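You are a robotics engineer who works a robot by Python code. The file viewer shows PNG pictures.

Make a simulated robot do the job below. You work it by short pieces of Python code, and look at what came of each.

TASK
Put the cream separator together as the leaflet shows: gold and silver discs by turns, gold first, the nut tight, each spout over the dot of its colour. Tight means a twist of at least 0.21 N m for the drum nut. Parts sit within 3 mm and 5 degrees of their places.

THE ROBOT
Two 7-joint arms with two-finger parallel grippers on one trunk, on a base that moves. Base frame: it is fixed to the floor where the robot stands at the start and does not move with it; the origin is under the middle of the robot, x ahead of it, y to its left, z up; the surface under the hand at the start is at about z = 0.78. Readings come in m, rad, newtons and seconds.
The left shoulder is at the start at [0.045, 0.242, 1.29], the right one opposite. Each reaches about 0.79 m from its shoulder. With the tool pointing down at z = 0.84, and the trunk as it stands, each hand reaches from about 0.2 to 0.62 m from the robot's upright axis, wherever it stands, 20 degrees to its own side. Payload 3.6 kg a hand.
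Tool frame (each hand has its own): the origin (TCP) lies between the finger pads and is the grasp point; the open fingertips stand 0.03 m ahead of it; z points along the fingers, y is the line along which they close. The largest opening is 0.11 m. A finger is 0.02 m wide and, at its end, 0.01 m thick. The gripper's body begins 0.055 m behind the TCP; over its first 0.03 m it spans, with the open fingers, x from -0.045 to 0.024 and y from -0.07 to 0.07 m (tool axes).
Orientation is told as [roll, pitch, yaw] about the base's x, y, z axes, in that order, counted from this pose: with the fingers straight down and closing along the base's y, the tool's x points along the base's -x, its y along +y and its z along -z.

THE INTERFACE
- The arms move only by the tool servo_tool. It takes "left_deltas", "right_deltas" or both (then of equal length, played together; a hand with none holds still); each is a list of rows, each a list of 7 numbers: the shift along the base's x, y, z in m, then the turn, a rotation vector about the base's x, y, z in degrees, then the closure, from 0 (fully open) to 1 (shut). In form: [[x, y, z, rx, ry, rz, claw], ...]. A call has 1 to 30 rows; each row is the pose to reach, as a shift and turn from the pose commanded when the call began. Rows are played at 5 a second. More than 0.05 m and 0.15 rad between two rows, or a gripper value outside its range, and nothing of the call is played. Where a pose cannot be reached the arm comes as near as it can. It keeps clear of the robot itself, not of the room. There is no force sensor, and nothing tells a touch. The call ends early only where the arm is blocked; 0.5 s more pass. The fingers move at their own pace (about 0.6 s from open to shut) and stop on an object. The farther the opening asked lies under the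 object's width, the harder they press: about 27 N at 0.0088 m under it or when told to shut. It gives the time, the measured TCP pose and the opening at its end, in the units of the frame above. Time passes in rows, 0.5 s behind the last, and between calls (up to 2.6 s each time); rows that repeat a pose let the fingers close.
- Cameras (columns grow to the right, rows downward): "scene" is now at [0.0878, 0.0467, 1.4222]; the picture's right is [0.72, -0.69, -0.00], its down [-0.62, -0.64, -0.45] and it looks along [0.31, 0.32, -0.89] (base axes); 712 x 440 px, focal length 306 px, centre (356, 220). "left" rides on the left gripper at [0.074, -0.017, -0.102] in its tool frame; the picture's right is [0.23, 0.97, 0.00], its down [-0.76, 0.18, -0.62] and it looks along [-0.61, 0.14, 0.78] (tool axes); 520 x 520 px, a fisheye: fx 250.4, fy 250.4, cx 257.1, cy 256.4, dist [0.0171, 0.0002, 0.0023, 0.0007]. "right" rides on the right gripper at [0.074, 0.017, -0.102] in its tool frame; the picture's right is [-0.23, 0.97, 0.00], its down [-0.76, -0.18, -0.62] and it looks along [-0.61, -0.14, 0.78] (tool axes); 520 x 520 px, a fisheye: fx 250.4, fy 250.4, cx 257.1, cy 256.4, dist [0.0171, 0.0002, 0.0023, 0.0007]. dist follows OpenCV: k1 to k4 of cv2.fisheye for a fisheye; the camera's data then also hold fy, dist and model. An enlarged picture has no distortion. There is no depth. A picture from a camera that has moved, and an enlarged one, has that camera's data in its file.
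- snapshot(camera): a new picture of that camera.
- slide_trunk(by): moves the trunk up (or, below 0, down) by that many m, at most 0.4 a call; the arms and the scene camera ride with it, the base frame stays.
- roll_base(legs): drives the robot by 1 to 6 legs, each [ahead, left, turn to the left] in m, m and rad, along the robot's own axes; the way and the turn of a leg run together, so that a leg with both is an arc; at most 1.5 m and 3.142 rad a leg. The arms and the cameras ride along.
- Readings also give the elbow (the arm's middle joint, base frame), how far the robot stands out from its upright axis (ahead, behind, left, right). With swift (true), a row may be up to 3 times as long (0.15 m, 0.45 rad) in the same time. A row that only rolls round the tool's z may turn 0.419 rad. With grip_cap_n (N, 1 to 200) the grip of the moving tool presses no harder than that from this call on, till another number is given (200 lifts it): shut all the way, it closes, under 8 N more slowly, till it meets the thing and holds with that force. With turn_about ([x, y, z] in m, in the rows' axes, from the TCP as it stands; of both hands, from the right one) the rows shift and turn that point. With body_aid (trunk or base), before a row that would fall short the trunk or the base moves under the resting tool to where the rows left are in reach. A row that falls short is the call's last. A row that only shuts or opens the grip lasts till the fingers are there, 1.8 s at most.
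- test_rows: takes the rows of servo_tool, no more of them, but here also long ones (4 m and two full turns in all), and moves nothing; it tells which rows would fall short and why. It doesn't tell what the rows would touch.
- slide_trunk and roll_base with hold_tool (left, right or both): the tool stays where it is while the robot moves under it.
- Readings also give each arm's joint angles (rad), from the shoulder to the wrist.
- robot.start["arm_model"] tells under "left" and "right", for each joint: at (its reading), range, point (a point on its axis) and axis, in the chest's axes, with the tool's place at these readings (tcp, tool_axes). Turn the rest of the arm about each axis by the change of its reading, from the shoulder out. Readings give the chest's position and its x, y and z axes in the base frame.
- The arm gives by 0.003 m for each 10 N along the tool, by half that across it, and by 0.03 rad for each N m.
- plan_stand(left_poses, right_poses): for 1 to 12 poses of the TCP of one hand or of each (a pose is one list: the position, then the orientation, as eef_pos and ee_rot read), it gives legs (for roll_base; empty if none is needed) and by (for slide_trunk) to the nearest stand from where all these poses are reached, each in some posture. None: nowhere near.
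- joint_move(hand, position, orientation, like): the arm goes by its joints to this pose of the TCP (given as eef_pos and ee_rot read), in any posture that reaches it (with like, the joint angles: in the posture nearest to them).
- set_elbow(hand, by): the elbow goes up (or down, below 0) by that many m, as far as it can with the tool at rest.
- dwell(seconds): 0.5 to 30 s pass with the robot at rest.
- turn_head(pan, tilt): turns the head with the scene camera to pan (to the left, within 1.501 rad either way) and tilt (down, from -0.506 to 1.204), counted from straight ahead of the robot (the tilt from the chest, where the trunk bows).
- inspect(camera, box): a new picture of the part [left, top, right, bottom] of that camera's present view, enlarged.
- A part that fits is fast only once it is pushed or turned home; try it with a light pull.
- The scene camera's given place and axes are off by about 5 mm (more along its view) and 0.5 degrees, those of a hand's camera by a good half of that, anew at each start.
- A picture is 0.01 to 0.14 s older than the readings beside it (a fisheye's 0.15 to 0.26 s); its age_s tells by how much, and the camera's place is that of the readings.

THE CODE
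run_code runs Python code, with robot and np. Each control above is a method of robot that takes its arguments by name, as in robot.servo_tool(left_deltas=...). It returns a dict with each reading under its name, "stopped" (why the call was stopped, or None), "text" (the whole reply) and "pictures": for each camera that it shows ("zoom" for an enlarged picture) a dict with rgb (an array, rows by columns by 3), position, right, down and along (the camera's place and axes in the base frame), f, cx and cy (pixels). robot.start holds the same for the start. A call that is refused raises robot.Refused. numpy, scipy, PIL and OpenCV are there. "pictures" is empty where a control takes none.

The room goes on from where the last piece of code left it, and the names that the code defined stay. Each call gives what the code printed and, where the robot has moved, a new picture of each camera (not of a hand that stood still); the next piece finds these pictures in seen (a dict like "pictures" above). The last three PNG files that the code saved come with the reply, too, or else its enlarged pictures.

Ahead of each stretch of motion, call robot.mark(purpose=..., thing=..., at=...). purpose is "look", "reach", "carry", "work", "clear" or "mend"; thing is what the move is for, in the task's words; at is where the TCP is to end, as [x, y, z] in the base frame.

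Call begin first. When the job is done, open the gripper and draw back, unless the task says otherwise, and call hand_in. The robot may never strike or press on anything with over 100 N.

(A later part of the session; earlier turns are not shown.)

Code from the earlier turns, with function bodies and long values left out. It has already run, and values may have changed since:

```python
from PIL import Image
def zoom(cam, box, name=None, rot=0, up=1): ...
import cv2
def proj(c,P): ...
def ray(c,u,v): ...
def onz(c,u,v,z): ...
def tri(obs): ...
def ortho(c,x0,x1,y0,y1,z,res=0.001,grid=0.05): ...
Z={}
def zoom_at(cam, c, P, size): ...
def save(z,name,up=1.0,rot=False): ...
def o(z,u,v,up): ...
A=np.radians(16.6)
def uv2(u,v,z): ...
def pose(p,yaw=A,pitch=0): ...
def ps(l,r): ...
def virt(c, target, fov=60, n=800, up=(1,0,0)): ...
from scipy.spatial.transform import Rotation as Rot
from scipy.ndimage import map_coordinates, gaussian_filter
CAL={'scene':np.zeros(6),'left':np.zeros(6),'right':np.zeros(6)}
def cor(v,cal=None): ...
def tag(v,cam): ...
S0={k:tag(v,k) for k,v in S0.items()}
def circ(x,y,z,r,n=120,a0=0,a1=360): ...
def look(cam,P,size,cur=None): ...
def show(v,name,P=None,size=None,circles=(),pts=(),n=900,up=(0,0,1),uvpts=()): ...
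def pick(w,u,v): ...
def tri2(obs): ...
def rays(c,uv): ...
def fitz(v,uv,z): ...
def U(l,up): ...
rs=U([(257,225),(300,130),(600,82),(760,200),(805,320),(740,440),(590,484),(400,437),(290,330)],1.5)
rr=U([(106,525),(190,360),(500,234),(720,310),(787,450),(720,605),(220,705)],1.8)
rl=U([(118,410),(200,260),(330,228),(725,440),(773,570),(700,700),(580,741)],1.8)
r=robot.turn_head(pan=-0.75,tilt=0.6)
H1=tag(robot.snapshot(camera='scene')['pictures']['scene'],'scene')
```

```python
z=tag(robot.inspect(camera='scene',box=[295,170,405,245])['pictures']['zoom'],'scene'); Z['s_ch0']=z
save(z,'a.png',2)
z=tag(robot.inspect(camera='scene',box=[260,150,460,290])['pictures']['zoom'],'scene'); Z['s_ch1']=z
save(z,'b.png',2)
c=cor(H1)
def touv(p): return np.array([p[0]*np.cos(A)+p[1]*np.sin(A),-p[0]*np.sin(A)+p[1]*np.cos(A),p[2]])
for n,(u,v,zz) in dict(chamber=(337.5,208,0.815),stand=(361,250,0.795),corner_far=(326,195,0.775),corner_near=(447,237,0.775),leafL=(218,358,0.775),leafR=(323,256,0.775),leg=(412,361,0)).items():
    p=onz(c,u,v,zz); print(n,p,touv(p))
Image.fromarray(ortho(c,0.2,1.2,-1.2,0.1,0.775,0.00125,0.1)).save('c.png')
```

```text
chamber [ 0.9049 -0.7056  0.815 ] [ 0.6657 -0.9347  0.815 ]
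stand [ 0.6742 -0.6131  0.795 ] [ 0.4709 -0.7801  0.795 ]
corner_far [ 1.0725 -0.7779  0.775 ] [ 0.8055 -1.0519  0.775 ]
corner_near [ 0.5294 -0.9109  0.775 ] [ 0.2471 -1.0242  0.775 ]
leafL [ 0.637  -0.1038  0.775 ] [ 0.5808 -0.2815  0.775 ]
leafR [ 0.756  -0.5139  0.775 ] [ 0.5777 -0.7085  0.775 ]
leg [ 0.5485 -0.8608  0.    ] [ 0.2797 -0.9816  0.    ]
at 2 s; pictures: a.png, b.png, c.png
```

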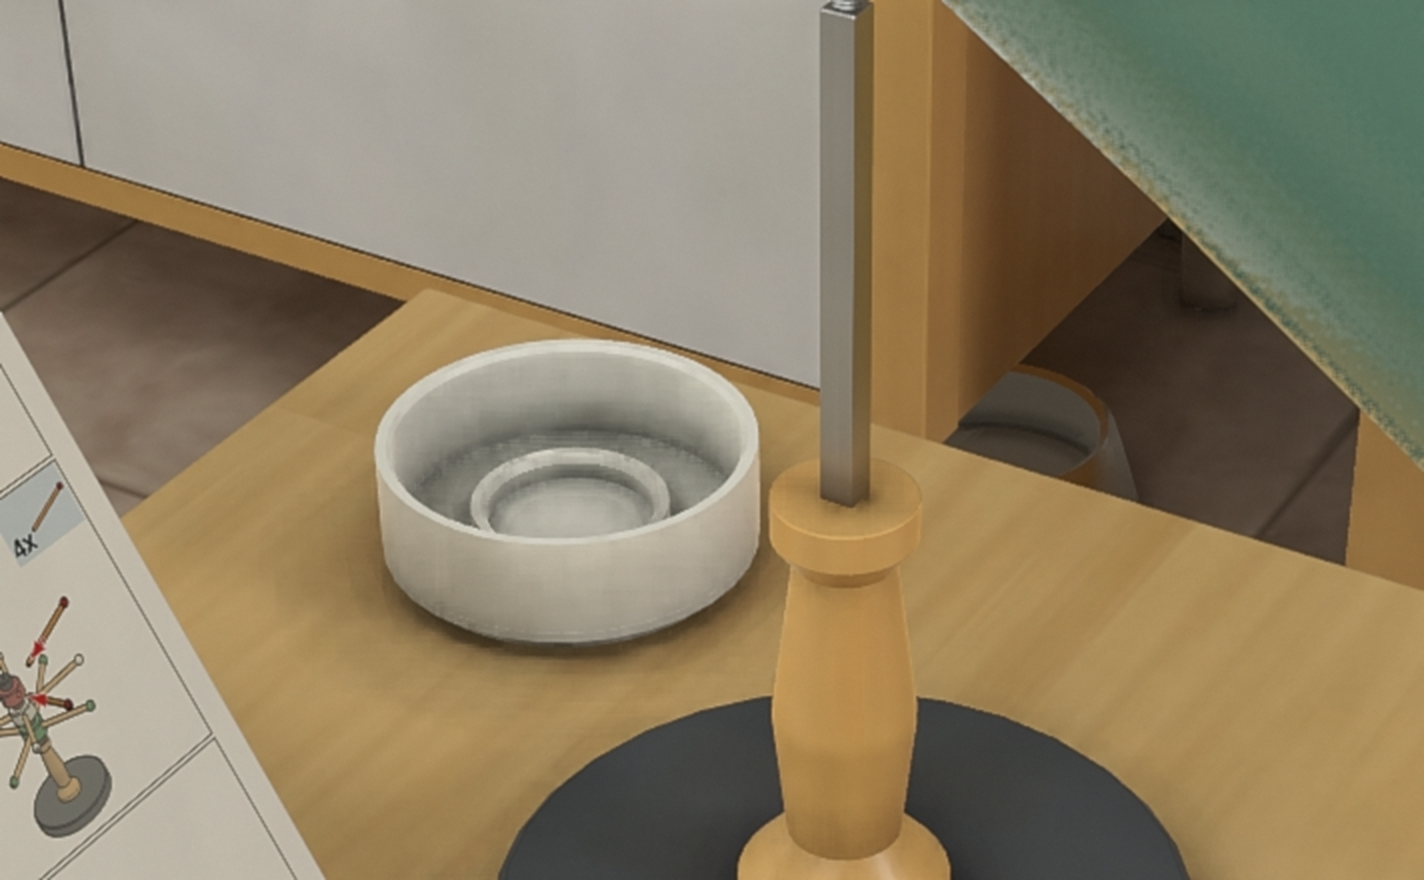

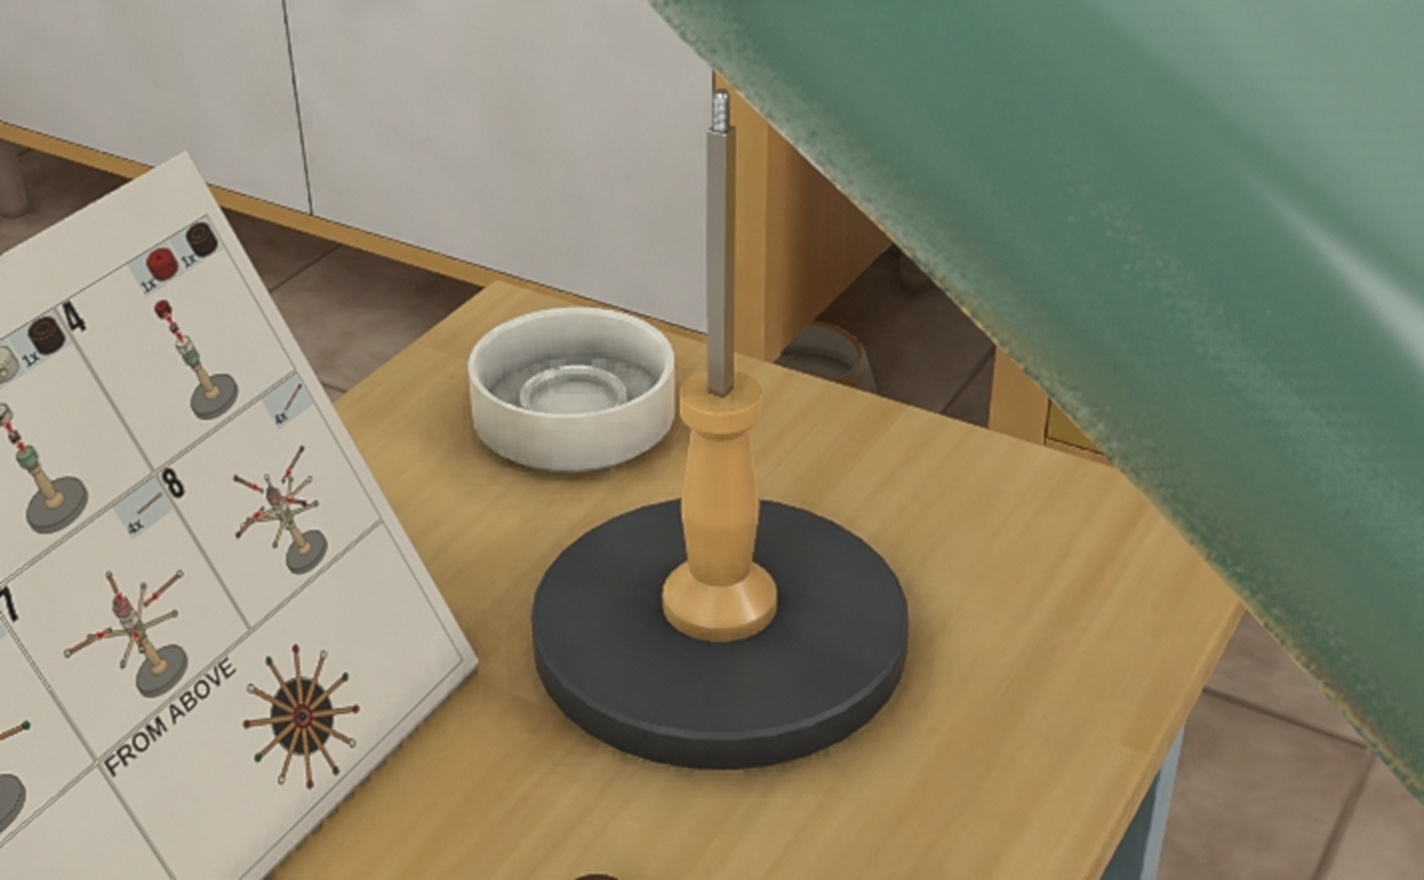

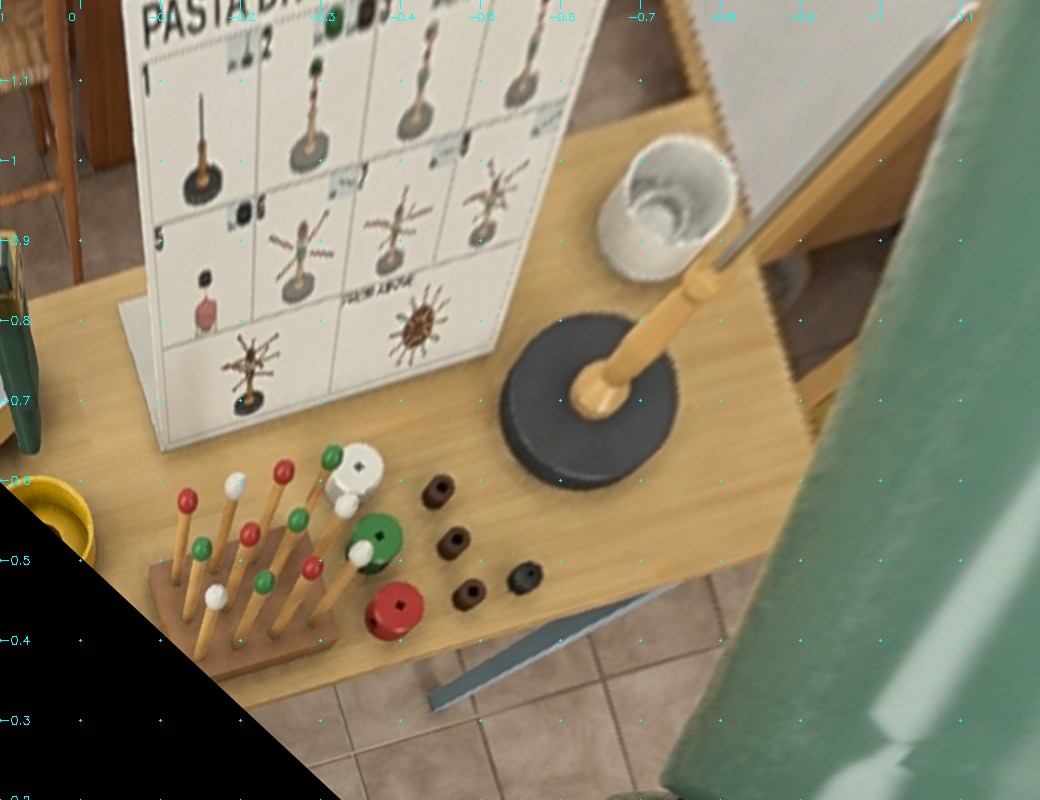

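```python
AM={h:{k:np.array(v) for k,v in robot.start['arm_model'][h].items()} for h in('left','right')}
R0=np.array([[-1,0,0],[0,1,0],[0,0,-1.]])
def Rt(rpy): return Rot.from_euler('xyz',rpy).as_matrix()@R0
def rpy_of(R): return Rot.from_matrix(R@R0.T).as_euler('xyz')
def fk(h,q,full=False):
    m=AM[h]; R=np.eye(3); t=np.zeros(3); P=[];AX=[]
    for i in range(7):
        ax=m['axis'][i]/np.linalg.norm(m['axis'][i]); p=m['point'][i]
        P.append(R@p+t); AX.append(R@ax)
        Ri=Rot.from_rotvec(ax*(q[i]-m['at'][i])).as_matrix()
        t=t+R@(p-Ri@p); R=R@Ri
    T=R@m['tool_axes'].T; p=R@m['tcp']+t
    return (p,T,np.array(P),np.array(AX)) if full else (p,T)
def ik(h,p,T,q0,chest,it=60,mar=0.05):
    cp,cR=chest; p=cR.T@(np.asarray(p)-cp); T=cR.T@T; q=np.array(q0,float); rg=AM[h]['range']
    for i in range(it):
        a,B,P,AX=fk(h,q,True)
        e=np.r_[p-a,0.3*Rot.from_matrix(T@B.T).as_rotvec()]
        if np.linalg.norm(e)<2e-4: break
        J=np.r_[np.cross(AX,a-P).T,0.3*AX.T]
        free=np.ones(7)
        for k in range(3):
            Jf=J*free; dq=Jf.T@np.linalg.solve(Jf@Jf.T+1e-4*np.eye(6),e)
            bad=((q<=rg[:,0]+mar+1e-6)&(dq<0))|((q>=rg[:,1]-mar-1e-6)&(dq>0))
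            if not bad.any(): break
            free[bad]=0
        dq*=min(1,0.3/max(np.abs(dq).max(),1e-9)); q=np.clip(q+dq,rg[:,0]+mar,rg[:,1]-mar)
    return q,np.linalg.norm(e)
def chest_of(r): return np.array(r['chest position']),np.array(r['chest axes']).T
ch0=chest_of(robot.start)
for h in AM:
    p,T=fk(h,robot.start[h+'_joint angles']); print(ch0[0]+ch0[1]@p,rpy_of(ch0[1]@T))
def chest_at(u,v,hd,dz):
    Rz=Rot.from_euler('z',hd).as_matrix(); return uv2(u,v,0)+Rz@(ch0[0]+[0,0,dz]),Rz@ch0[1]
Q0={h:np.array(robot.start[h+'_joint angles']) for h in AM}
rng=np.random.default_rng(0)
def best(h,p,T,ch,n=12):
    out=[]
    for i in range(n):
        q0=Q0[h] if i==0 else rng.uniform(AM[h]['range'][:,0],AM[h]['range'][:,1])
        q,e=ik(h,p,T,q0,ch)
        if e<1e-3: out.append(q)
        elif i==0: out.append(None)
    return out
tg=[('right','drum',(0.72,0.08,0.86)),('right','tank',(0.72,-0.07,0.82)),('right','ring',(0.326,-0.149,0.83)),('right','sep',(0.399,0.311,0.95)),('right','sepH',(0.399,0.311,1.1)),
('left','sep',(0.399,0.311,0.95)),('left','sepH',(0.399,0.311,1.1)),('left','rack',(0.55,0.78,0.85)),('left','rack2',(0.37,0.57,0.83))]
for st in [(0.05,0.27,A,-0.15),(0.10,0.27,A,-0.15)]:
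    ch=chest_at(*st); print(st)
    for h,n,p in tg:
        for pitch in ((0,-0.35) if n in('drum','tank') else (0,)):
            b=best(h,uv2(*p),Rt([0,pitch,A]),ch,6); print(' ',h,n,pitch,None if b[0] is None else np.round(b[0],2),sum(x is not None for x in b))
```

```text
[0.3598 0.3891 1.2396] [ 0.0008 -0.0008 -0.0002]
[0.3453 0.046  1.1942] [ 0.001  -0.0007 -0.    ]
(0.05, 0.27, np.float64(0.2897246558310587), -0.15)
  right drum 0 None 0
  right drum -0.35 [ 1.49  0.32 -1.63  0.85  1.69 -1.29  0.97] 4
  right tank 0 None 0
  right tank -0.35 [ 1.4   0.49 -1.59  0.68  1.77 -1.15  0.54] 5
  right ring 0 [ 1.69  1.66 -2.07  2.24  1.69 -1.45  1.05] 2
  right sep 0 [ 1.89  0.08 -1.81  1.82  2.22 -1.55  2.13] 1
  right sepH 0 [ 2.18  0.11 -1.66  1.69  2.67 -1.8   2.1 ] 1
  left sep 0 [ 1.51  0.37 -1.44  2.04  2.22 -2.11  2.38] 2
  left sepH 0 [ 1.94  0.36 -1.39  1.91  2.68 -2.15  2.36] 4
  left rack 0 [ 1.11  1.02 -1.03  1.14  1.88 -1.85  0.63] 4
  left rack2 0 [ 1.01  1.25 -1.32  2.28  1.72 -1.72  1.55] 4
(0.1, 0.27, np.float64(0.2897246558310587), -0.15)
  right drum 0 [ 1.52  0.25 -1.67  0.7   2.1  -1.68  0.97] 5
  right drum -0.35 [ 1.52  0.49 -1.7   1.24  1.63 -1.31  1.22] 3
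  right tank 0 [ 1.43  0.39 -1.62  0.47  2.07 -1.6   0.56] 4
  right tank -0.35 [ 1.43  0.72 -1.68  1.13  1.66 -1.13  0.81] 3
  right ring 0 [ 1.7   1.84 -2.12  2.37  1.62 -1.48  1.03] 5
  right sep 0 [ 1.94  0.06 -1.82  1.97  2.2  -1.48  2.28] 1
  right sepH 0 [ 2.23  0.11 -1.62  1.85  2.67 -1.72  2.21] 2
  left sep 0 [ 1.54  0.36 -1.47  2.21  2.22 -2.07  2.53] 1
  left sepH 0 [ 2.04  0.37 -1.43  2.07  2.69 -2.    2.4 ] 2
  left rack 0 [ 1.07  1.22 -1.11  1.4   1.94 -1.75  0.69] 4
  left rack2 0 [ 0.99  1.36 -1.4   2.44  1.62 -1.65  1.61] 4
at 2 s; pictures: none, as the robot has not moved
```

```python
def snap_(cam): return tag(robot.snapshot(camera=cam)['pictures'][cam],cam)
V={}
T0=dict(sep=([0.293,0.412,0.92],0.15),spin=([0.293,0.412,0.976],0.05),hood=([0.497,0.333,0.84],0.1),drum=([0.68,0.287,0.81],0.12),ring=([0.352,-0.052,0.80],0.11),
 ydot=([0.328,0.299,0.78],0.17),yel=([0.515,0.04,0.80],0.26),blue=([0.30,0.15,0.8],0.26),tank=([0.70,0.137,0.83],0.22),flo=([0.58,0.25,0.79],0.07),rack=([0.25,0.74,0.81],0.34))
for cam in('left','right'):
    cur=snap_(cam); V['0',cam,'all']=cur
    for k,(P,s) in T0.items():
        if cam=='right' and k in('rack','drum','flo'): continue
        V['0',cam,k]=look(cam,P,s,cur)
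def sheet(ws,name,cols=2,n=None):
    ims=[w['im'] if isinstance(w,dict) else w for w in ws]
    while len(ims)%cols: ims.append(np.zeros_like(ims[0]))
    Image.fromarray(np.vstack([np.hstack(ims[i:i+cols]) for i in range(0,len(ims),cols)])).save(name)
W={}
for k in('hood','drum','ring','flo'): W[k]=show(V['0','left',k],None,*T0[k],n=600)
sheet([W[k] for k in('hood','drum','ring','flo')],'a.png')
W['rack']=show(V['0','left','rack'],'b.png',*T0['rack'],n=1100)
for k in('hood','ring','yel','blue'): W['r'+k]=show(V['0','right',k],None,*T0[k],n=600)
sheet([W['r'+k] for k in('hood','ring','yel','blue')],'c.png')
```

```text
at 2 s; pictures: a.png, b.png, c.png
```

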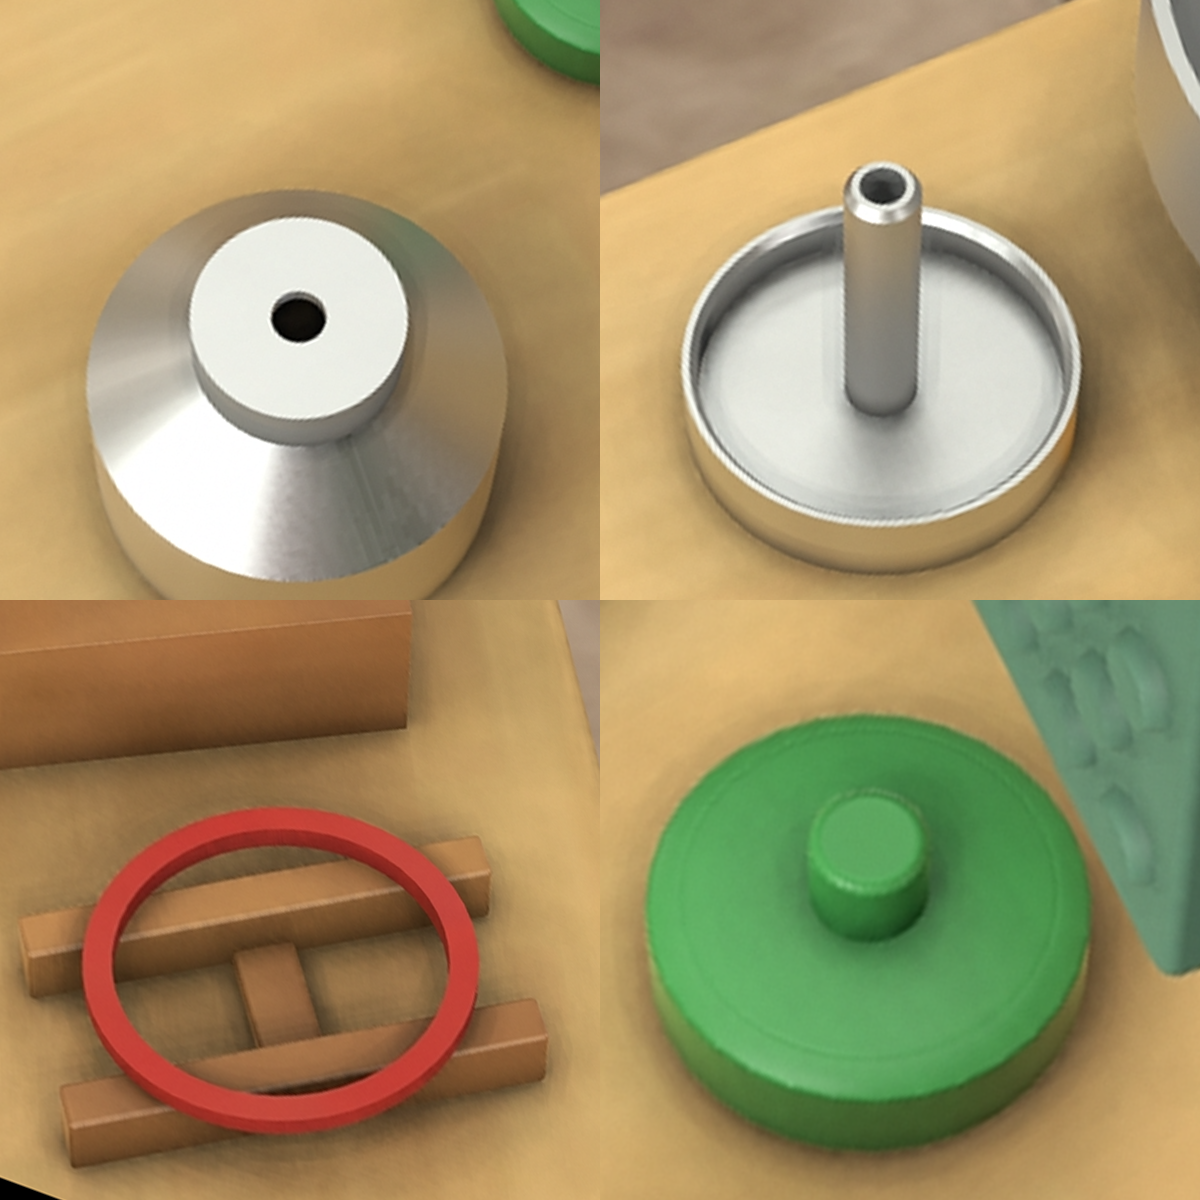

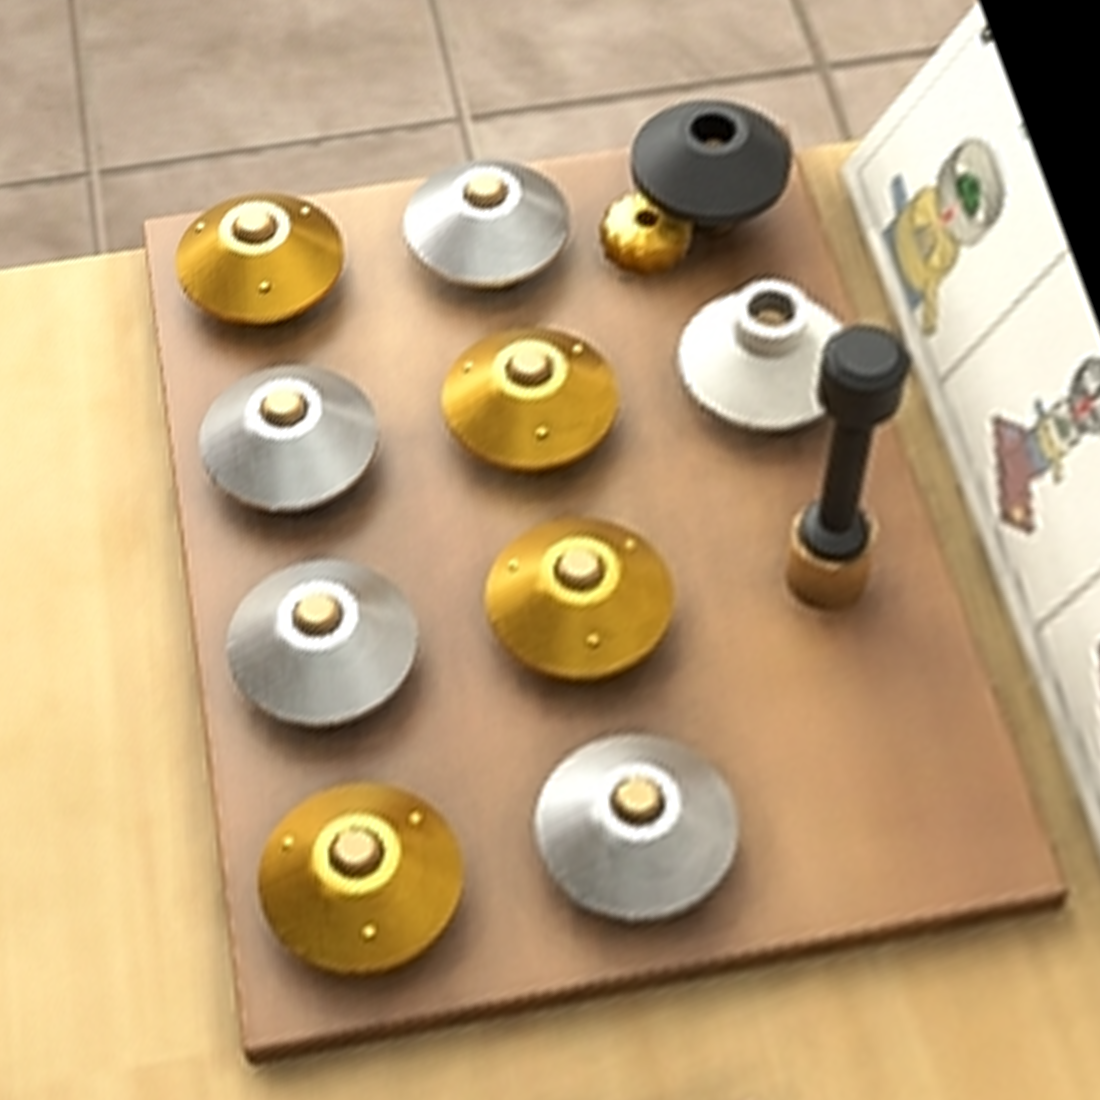

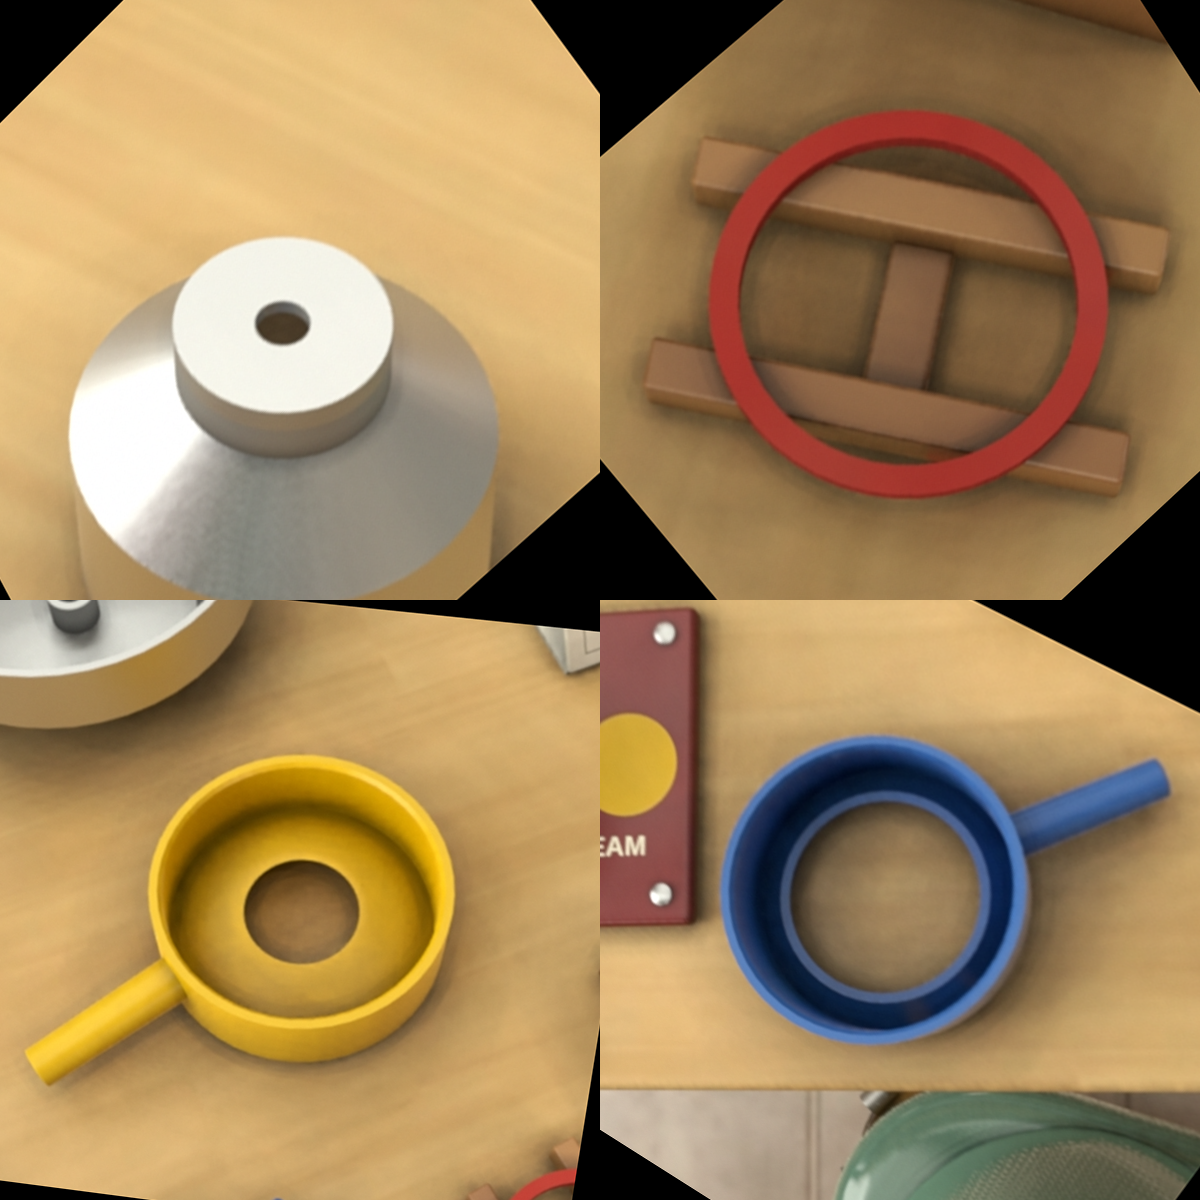

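```python
cur=V['0','left','all']
for k,(P,s) in dict(d_a=([0.205,0.617,0.80],0.09),d_b=([0.28,0.64,0.80],0.09),far=([0.30,0.85,0.82],0.16)).items(): V['0','left',k]=look('left',P,s,cur)
ST=r
def leg_to(st,x,y,hd):
    x0,y0,h0=st['robot x, y, heading']; th=hd-h0
    d=np.array([[np.cos(h0),np.sin(h0)],[-np.sin(h0),np.cos(h0)]])@np.array([x-x0,y-y0])
    Vm=np.eye(2) if abs(th)<1e-6 else np.array([[np.sin(th),-(1-np.cos(th))],[1-np.cos(th),np.sin(th)]])/th
    a=np.linalg.solve(Vm,d); return [float(a[0]),float(a[1]),float(th)]
robot.mark(purpose='reach',thing='drum base',at=[0.665,0.287,0.85])
p=uv2(0.06,0.27,0); leg=leg_to(ST,p[0],p[1],A); print(leg)
ST=robot.roll_base(legs=[leg]); print(ST['text'])
if ST['stopped'] is None:
    for cam in('left','right'):
        cur=snap_(cam); V['1',cam,'all']=cur
        for k,(P,s) in T0.items():
            if cam=='left' and k in('ring','yel','blue','tank','flo'): continue
            if cam=='right' and k=='rack': continue
            try: V['1',cam,k]=look(cam,P,s,cur)
            except Exception as e: print(cam,k,e)
    ST=robot.turn_head(pan=0.0,tilt=0.95)
```

```text
[0.02305571581881185, 0.2796700502424707, 0.2887246558310587]
time_s: 5.0
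left_eef_pos: [0.2164, 0.7551, 1.2397]
left_ee_rot: [0.002, -0.001, 0.288]
left_width: 0.1102
left_joint angles: [1.766, 1.339, -1.236, 1.997, 2.859, -2.594, 1.77]
left_elbow: [-0.0369, 0.8339, 1.3103]
right_eef_pos: [0.2994, 0.4219, 1.1925]
right_ee_rot: [0.0, 0.0, 0.289]
right_width: 0.1101
right_joint angles: [2.08, 0.089, -1.702, 1.765, 2.501, -1.689, 2.126]
right_elbow: [0.3688, 0.1424, 1.42]
trunk travel left (down, up): [-0.404, 0.359]
robot x, y, heading: [-0.0201, 0.2784, 0.292]
stands out: [0.413, 0.307, 0.607, 0.306]
chest position: [0.0068, 0.2864, 1.2905]
chest axes: [[0.9561, 0.2843, -0.0707], [-0.2851, 0.9585, 0.0001], [0.0678, 0.0201, 0.9975]]
head pan, tilt: [-0.75, 0.602]
at 7 s; pictures: scene, right, left, 077_zoom.png, 078_zoom.png, 079_zoom.png
```

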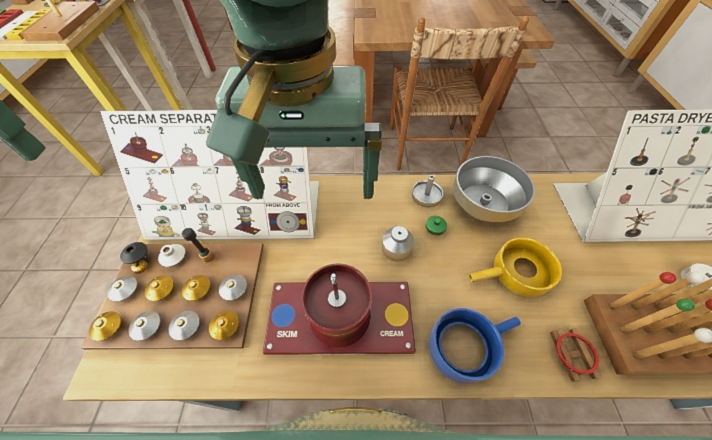

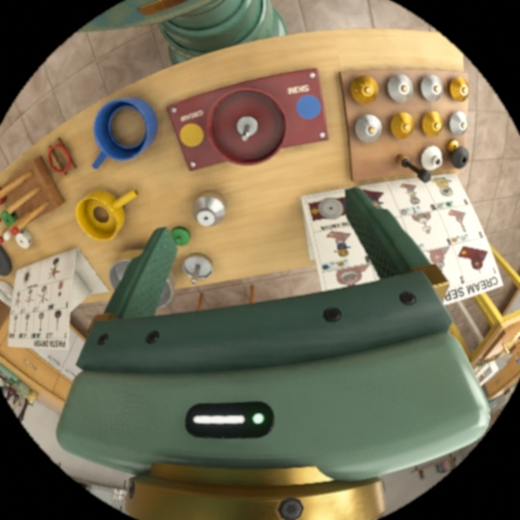

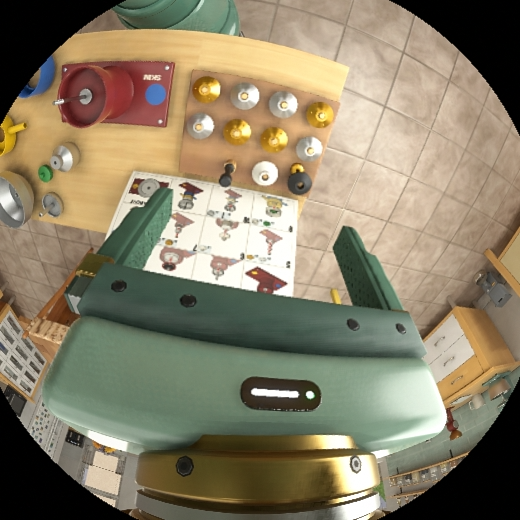

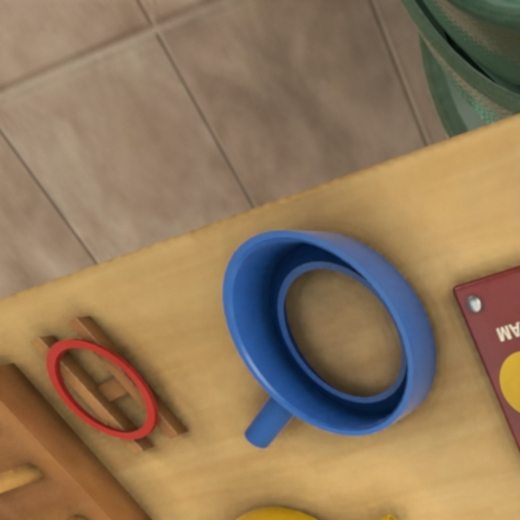

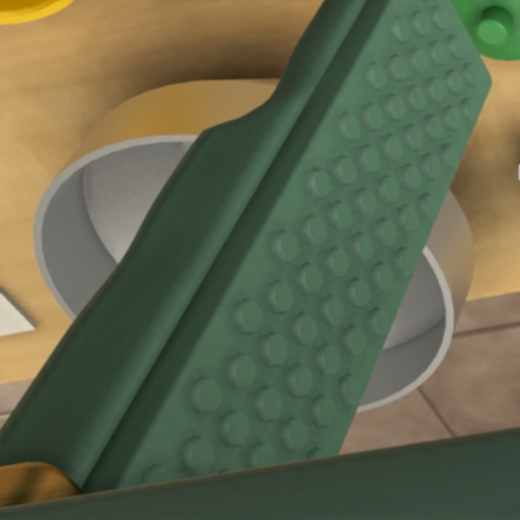

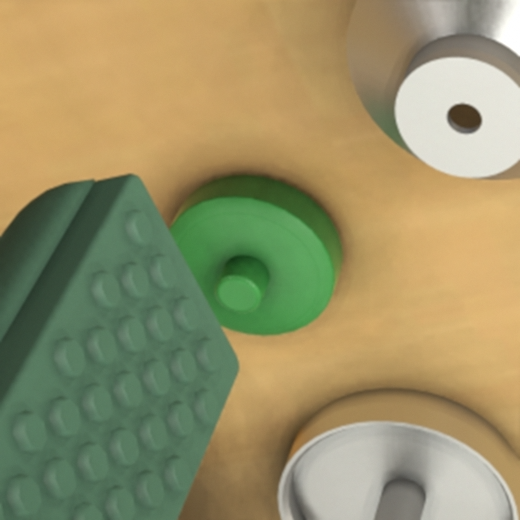

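```python
cur=snap_('scene'); V['1','scene','all']=cur
T0['hood']=([0.497,0.333,0.83],0.12)
for k,(P,s) in T0.items(): V['1','scene',k]=look('scene',P,s,cur)
RK={}
for i in range(4):
    for j in range(3):
        P=uv2(0.365+0.078*j,0.54+0.077*i,0.81); RK[i,j]=P
for cam in('scene','left','right'):
    cur=V['1',cam,'all']
    for key,P in dict(r0=uv2(0.405,0.575,0.80),r1=uv2(0.405,0.73,0.80),r2=uv2(0.51,0.70,0.83)).items():
        T0[key]=(P,0.19); V['1',cam,key]=look(cam,P,0.19,cur)
    T0['bdot']=(uv2(0.399,0.425,0.78),0.17); V['1',cam,'bdot']=look(cam,*T0['bdot'],cur)
save(tag(robot.inspect(camera='left',box=[130,195,305,300])['pictures']['zoom'],'left'),'a.png',2,True)
W['a']=show(V['1','scene','r2'],'b.png',*T0['r2'],n=1000)
W['b']=show(V['1','right','r2'],'c.png',*T0['r2'],n=1000)
```

```text
at 7 s; pictures: a.png, b.png, c.png
```

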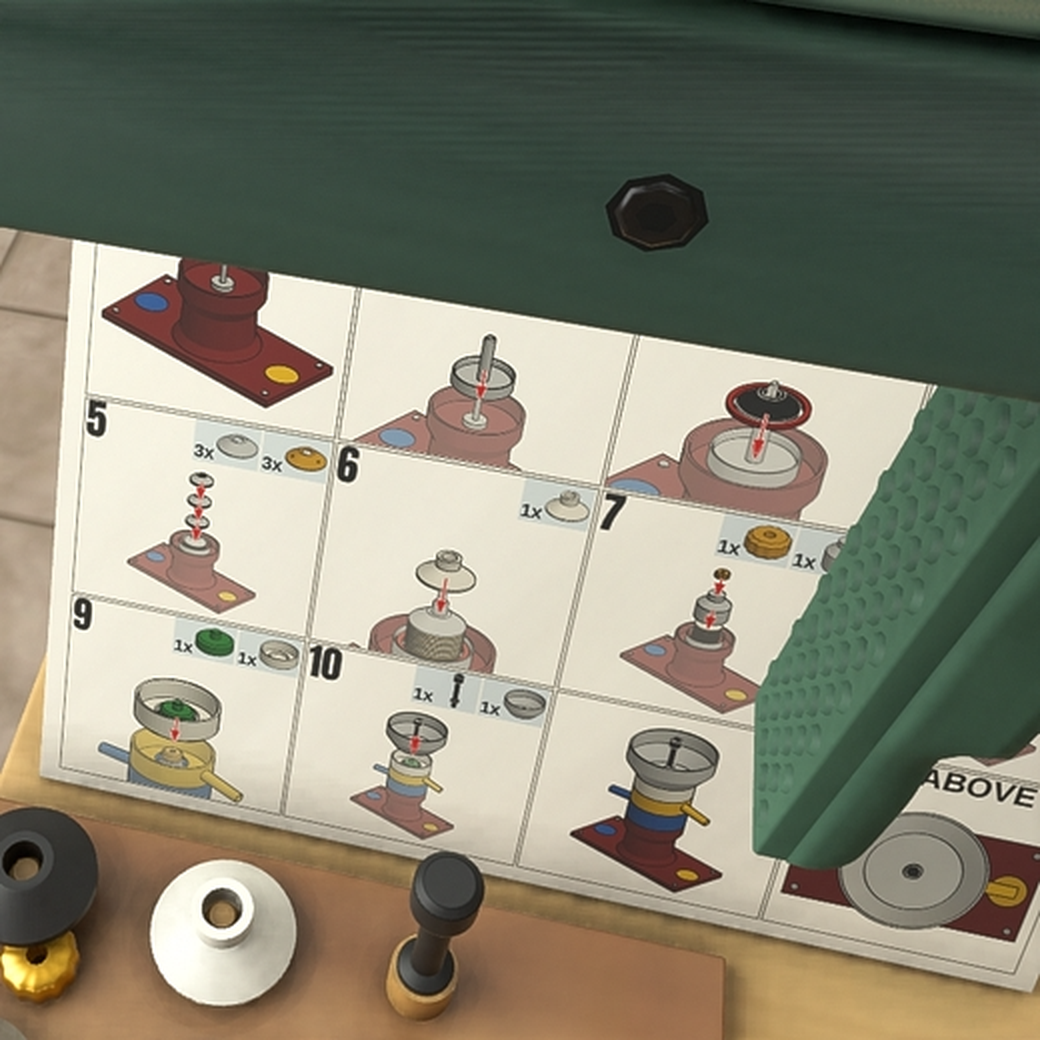

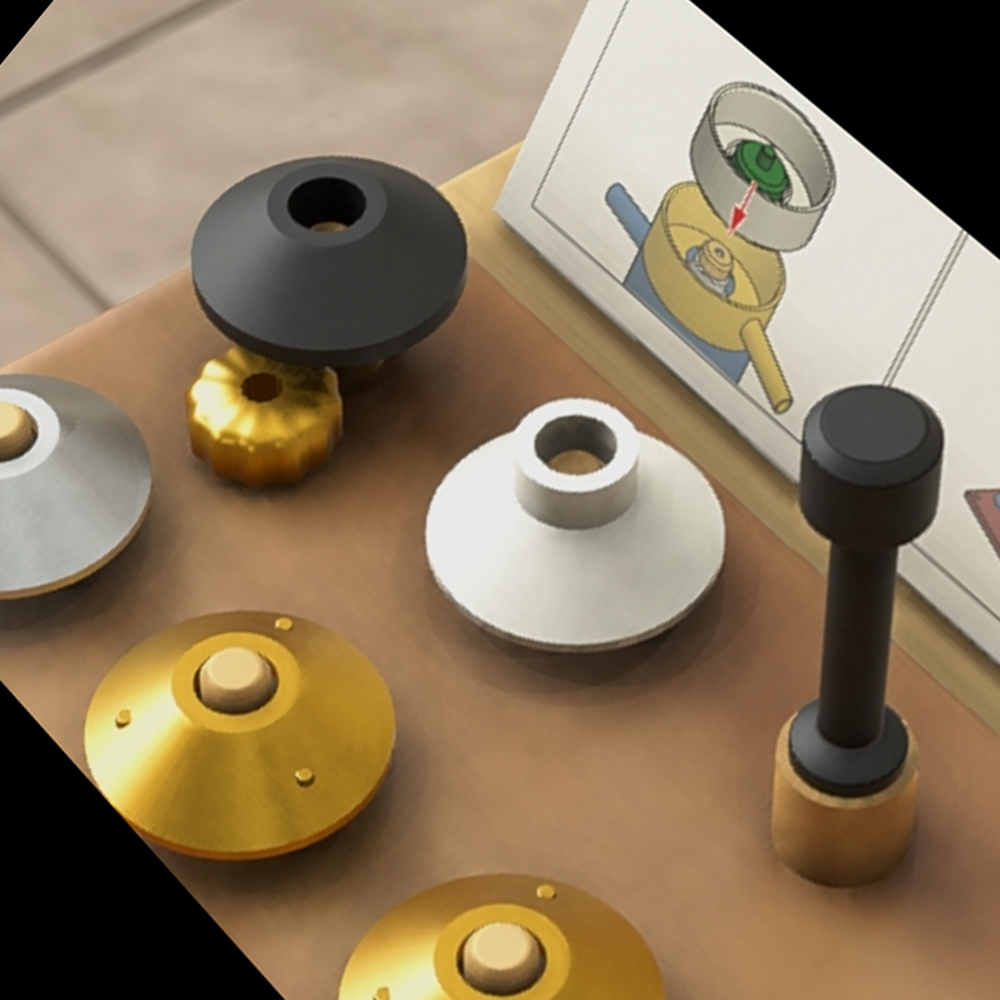

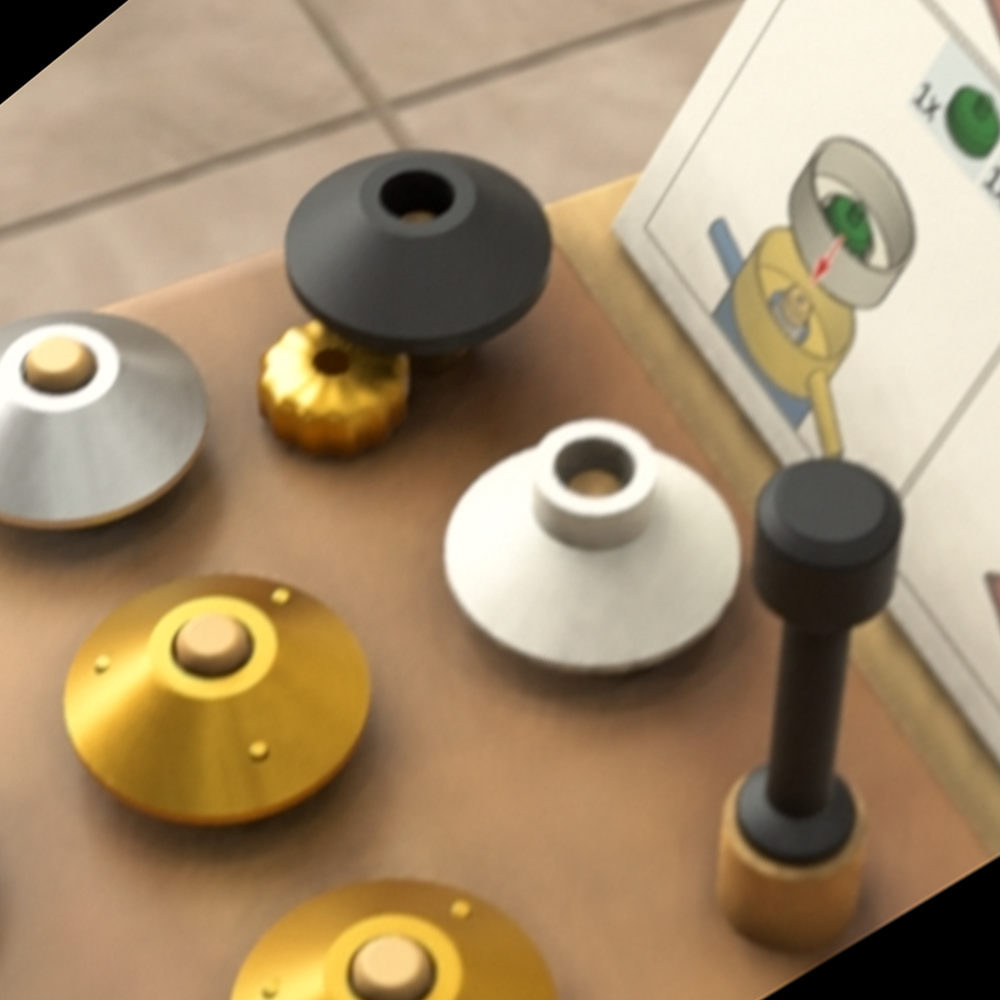

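```python
def grads(im,s):
    f=im.astype(np.float32)
    gx=np.stack([gaussian_filter(f[...,k],s,order=(0,1)) for k in range(3)],-1)
    gy=np.stack([gaussian_filter(f[...,k],s,order=(1,0)) for k in range(3)],-1)
    return gx,gy
def samp(G,uv):
    sh=uv.shape[:-1]; q=uv.reshape(-1,2)
    return np.stack([map_coordinates(G[...,k],[q[:,1],q[:,0]],order=1,mode='constant') for k in range(3)],-1).reshape(sh+(3,))
def snapc(v,q,search=0.005,arc=(0,360),ds=0.06,n=72,pol=0,c=None,tol=1.0,fine=3.0):
    """edge points of the level circle q=(x,y,z,r) in view v. arc: degrees, 0 = side facing the camera. pol=+1: brighter inside"""
    c=c or cor(v); d=c['position'][:2]-np.array(q[:2]); a0=np.degrees(np.arctan2(d[1],d[0]))
    rr=q[3]
    # work in a re-aimed picture
    P=np.array(q[:3]); dist=np.linalg.norm(P-c['position']); size=2*rr*(1.1+ds)+2*search+0.003
    src=np.linalg.norm(proj(c,P+0.001*c['right'])-proj(c,P))/0.001
    N=int(np.clip(size*src,80,500))
    w=virt(c,P,np.degrees(2*np.arctan(size/2/dist)),N,up=(0,0,1) if abs((P-c['position'])[2])/dist<0.97 else (1,0,0))
    pxm=N/size; gx,gy=grads(w['rgb'],max(1.0,pxm/src*1.0))
    valid=(w['rgb'].sum(2)>0).astype(np.uint8); valid=cv2.erode(valid,np.ones((9,9),np.uint8)); gx*=valid[...,None]; gy*=valid[...,None]
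    C=circ(*q[:4],n=n,a0=a0+arc[0],a1=a0+arc[1]); uv=proj(w,C); cen=proj(w,P)
    tg_=np.cross([0,0,1.],C-P); t=proj(w,C+1e-3*tg_)-uv; t/=np.linalg.norm(t,axis=1)[:,None]
    nm=np.c_[t[:,1],-t[:,0]]; nm*=np.sign(((uv-cen)*nm).sum(1))[:,None]
    def resp(pp):
        g=samp(gx,pp)*nm[:,0][:,None]+samp(gy,pp)*nm[:,1][:,None]
        m=np.linalg.norm(g,axis=-1)
        return m*(np.sign(g.sum(-1))==-pol) if pol else m
    S=search*pxm; st=max(1.0,S/14); g1=np.arange(-S,S+1e-6,st) if S>0.5 else np.array([0.])
    sh=np.stack(np.meshgrid(g1,g1),-1).reshape(-1,2); bestv=(-1,)
    ns=int(np.clip(ds*rr*pxm/1.2,0,6))
    for s in (np.linspace(1-ds,1+ds,2*ns+1) if ns else [1.0]):
        sc=np.sqrt(resp(cen+(uv-cen)*s+sh[:,None,:])).mean(1); i=sc.argmax()
        if sc[i]>bestv[0]: bestv=(sc[i],s,sh[i])
    base=cen+(uv-cen)*bestv[1]+bestv[2]
    for rep in range(2):
        off=np.arange(-fine,fine+0.01,0.25)*(1 if rep==0 else 0.6)
        m=resp(base[None]+off[:,None,None]*nm[None]); i=m.argmax(0); mm=m.max(0); o_=off[i]
        ok=(mm>0.2*np.median(mm))&(i>0)&(i<len(off)-1)&(mm>0.5)
        M=np.c_[nm,((uv-cen)*nm).sum(1)/np.linalg.norm(uv-cen,axis=1).mean()]
        wt=ok.astype(float)
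        for k in range(8):
            s_=np.linalg.solve(M.T@(M*wt[:,None])+1e-3*np.eye(3),M.T@(wt*o_)); e=o_-M@s_; wt=ok/(1+(e/0.5)**2)
        pts=base+o_[:,None]*nm; base=base+(M@s_)[:,None]*nm
    ok&=np.abs(e)<tol
    pts=pts[ok]
    out=proj(c,w['position']+rays(w,pts)) if len(pts) else np.zeros((0,2))
    im=cv2.resize(w['rgb'],(300,300),interpolation=cv2.INTER_CUBIC)
    for p_ in (pts+0.5)*300/N-0.5: cv2.circle(im,(int(p_[0]*8),int(p_[1]*8)),8,(255,0,255),-1,cv2.LINE_AA,3)
    return out,im
def lab(im,t): cv2.putText(im,t,(3,12),0,0.42,(0,255,255),1,cv2.LINE_AA); return im
F={'ydot':[0.328,0.299,0.780,0.024],'bdot':[0.261,0.523,0.780,0.024],'collar':[0.293,0.412,0.878,0.016],'spin':[0.293,0.412,0.976,0.003],
'hoodtop':[0.493,0.334,0.838,0.018],'ring':[0.354,-0.05,0.793,0.036],'yhole':[0.511,0.04,0.785,0.025]}
VW={'ydot':'ydot','bdot':'bdot','collar':'sep','spin':'spin','hoodtop':'hood','ring':'ring','yhole':'yel'}
V['0','scene','sep']=V['0','scene','ydot']=Z['scene_sep']; V['0','left','bdot']=Z['left_sep']
OB={}; ims=[]
for f,q in F.items():
    for st in '01':
        for cam in('scene','left','right'):
            key=(st,cam,VW[f])
            if key not in V: continue
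            V[key]['st']=(st,cam)
            pts,im=snapc(V[key],q,search=0.010 if cam=='scene' else 0.007,ds=0.1,pol={'collar':1,'hoodtop':1,'spin':1,'yhole':-1}.get(f,0))
            OB[f,st,cam]=(V[key],pts); ims.append(lab(im,f'{f} {st} {cam} {len(pts)}'))
sheet(ims[:20],'a.png',5); sheet(ims[20:],'b.png',5)
```

```text
at 7 s; pictures: a.png, b.png
```

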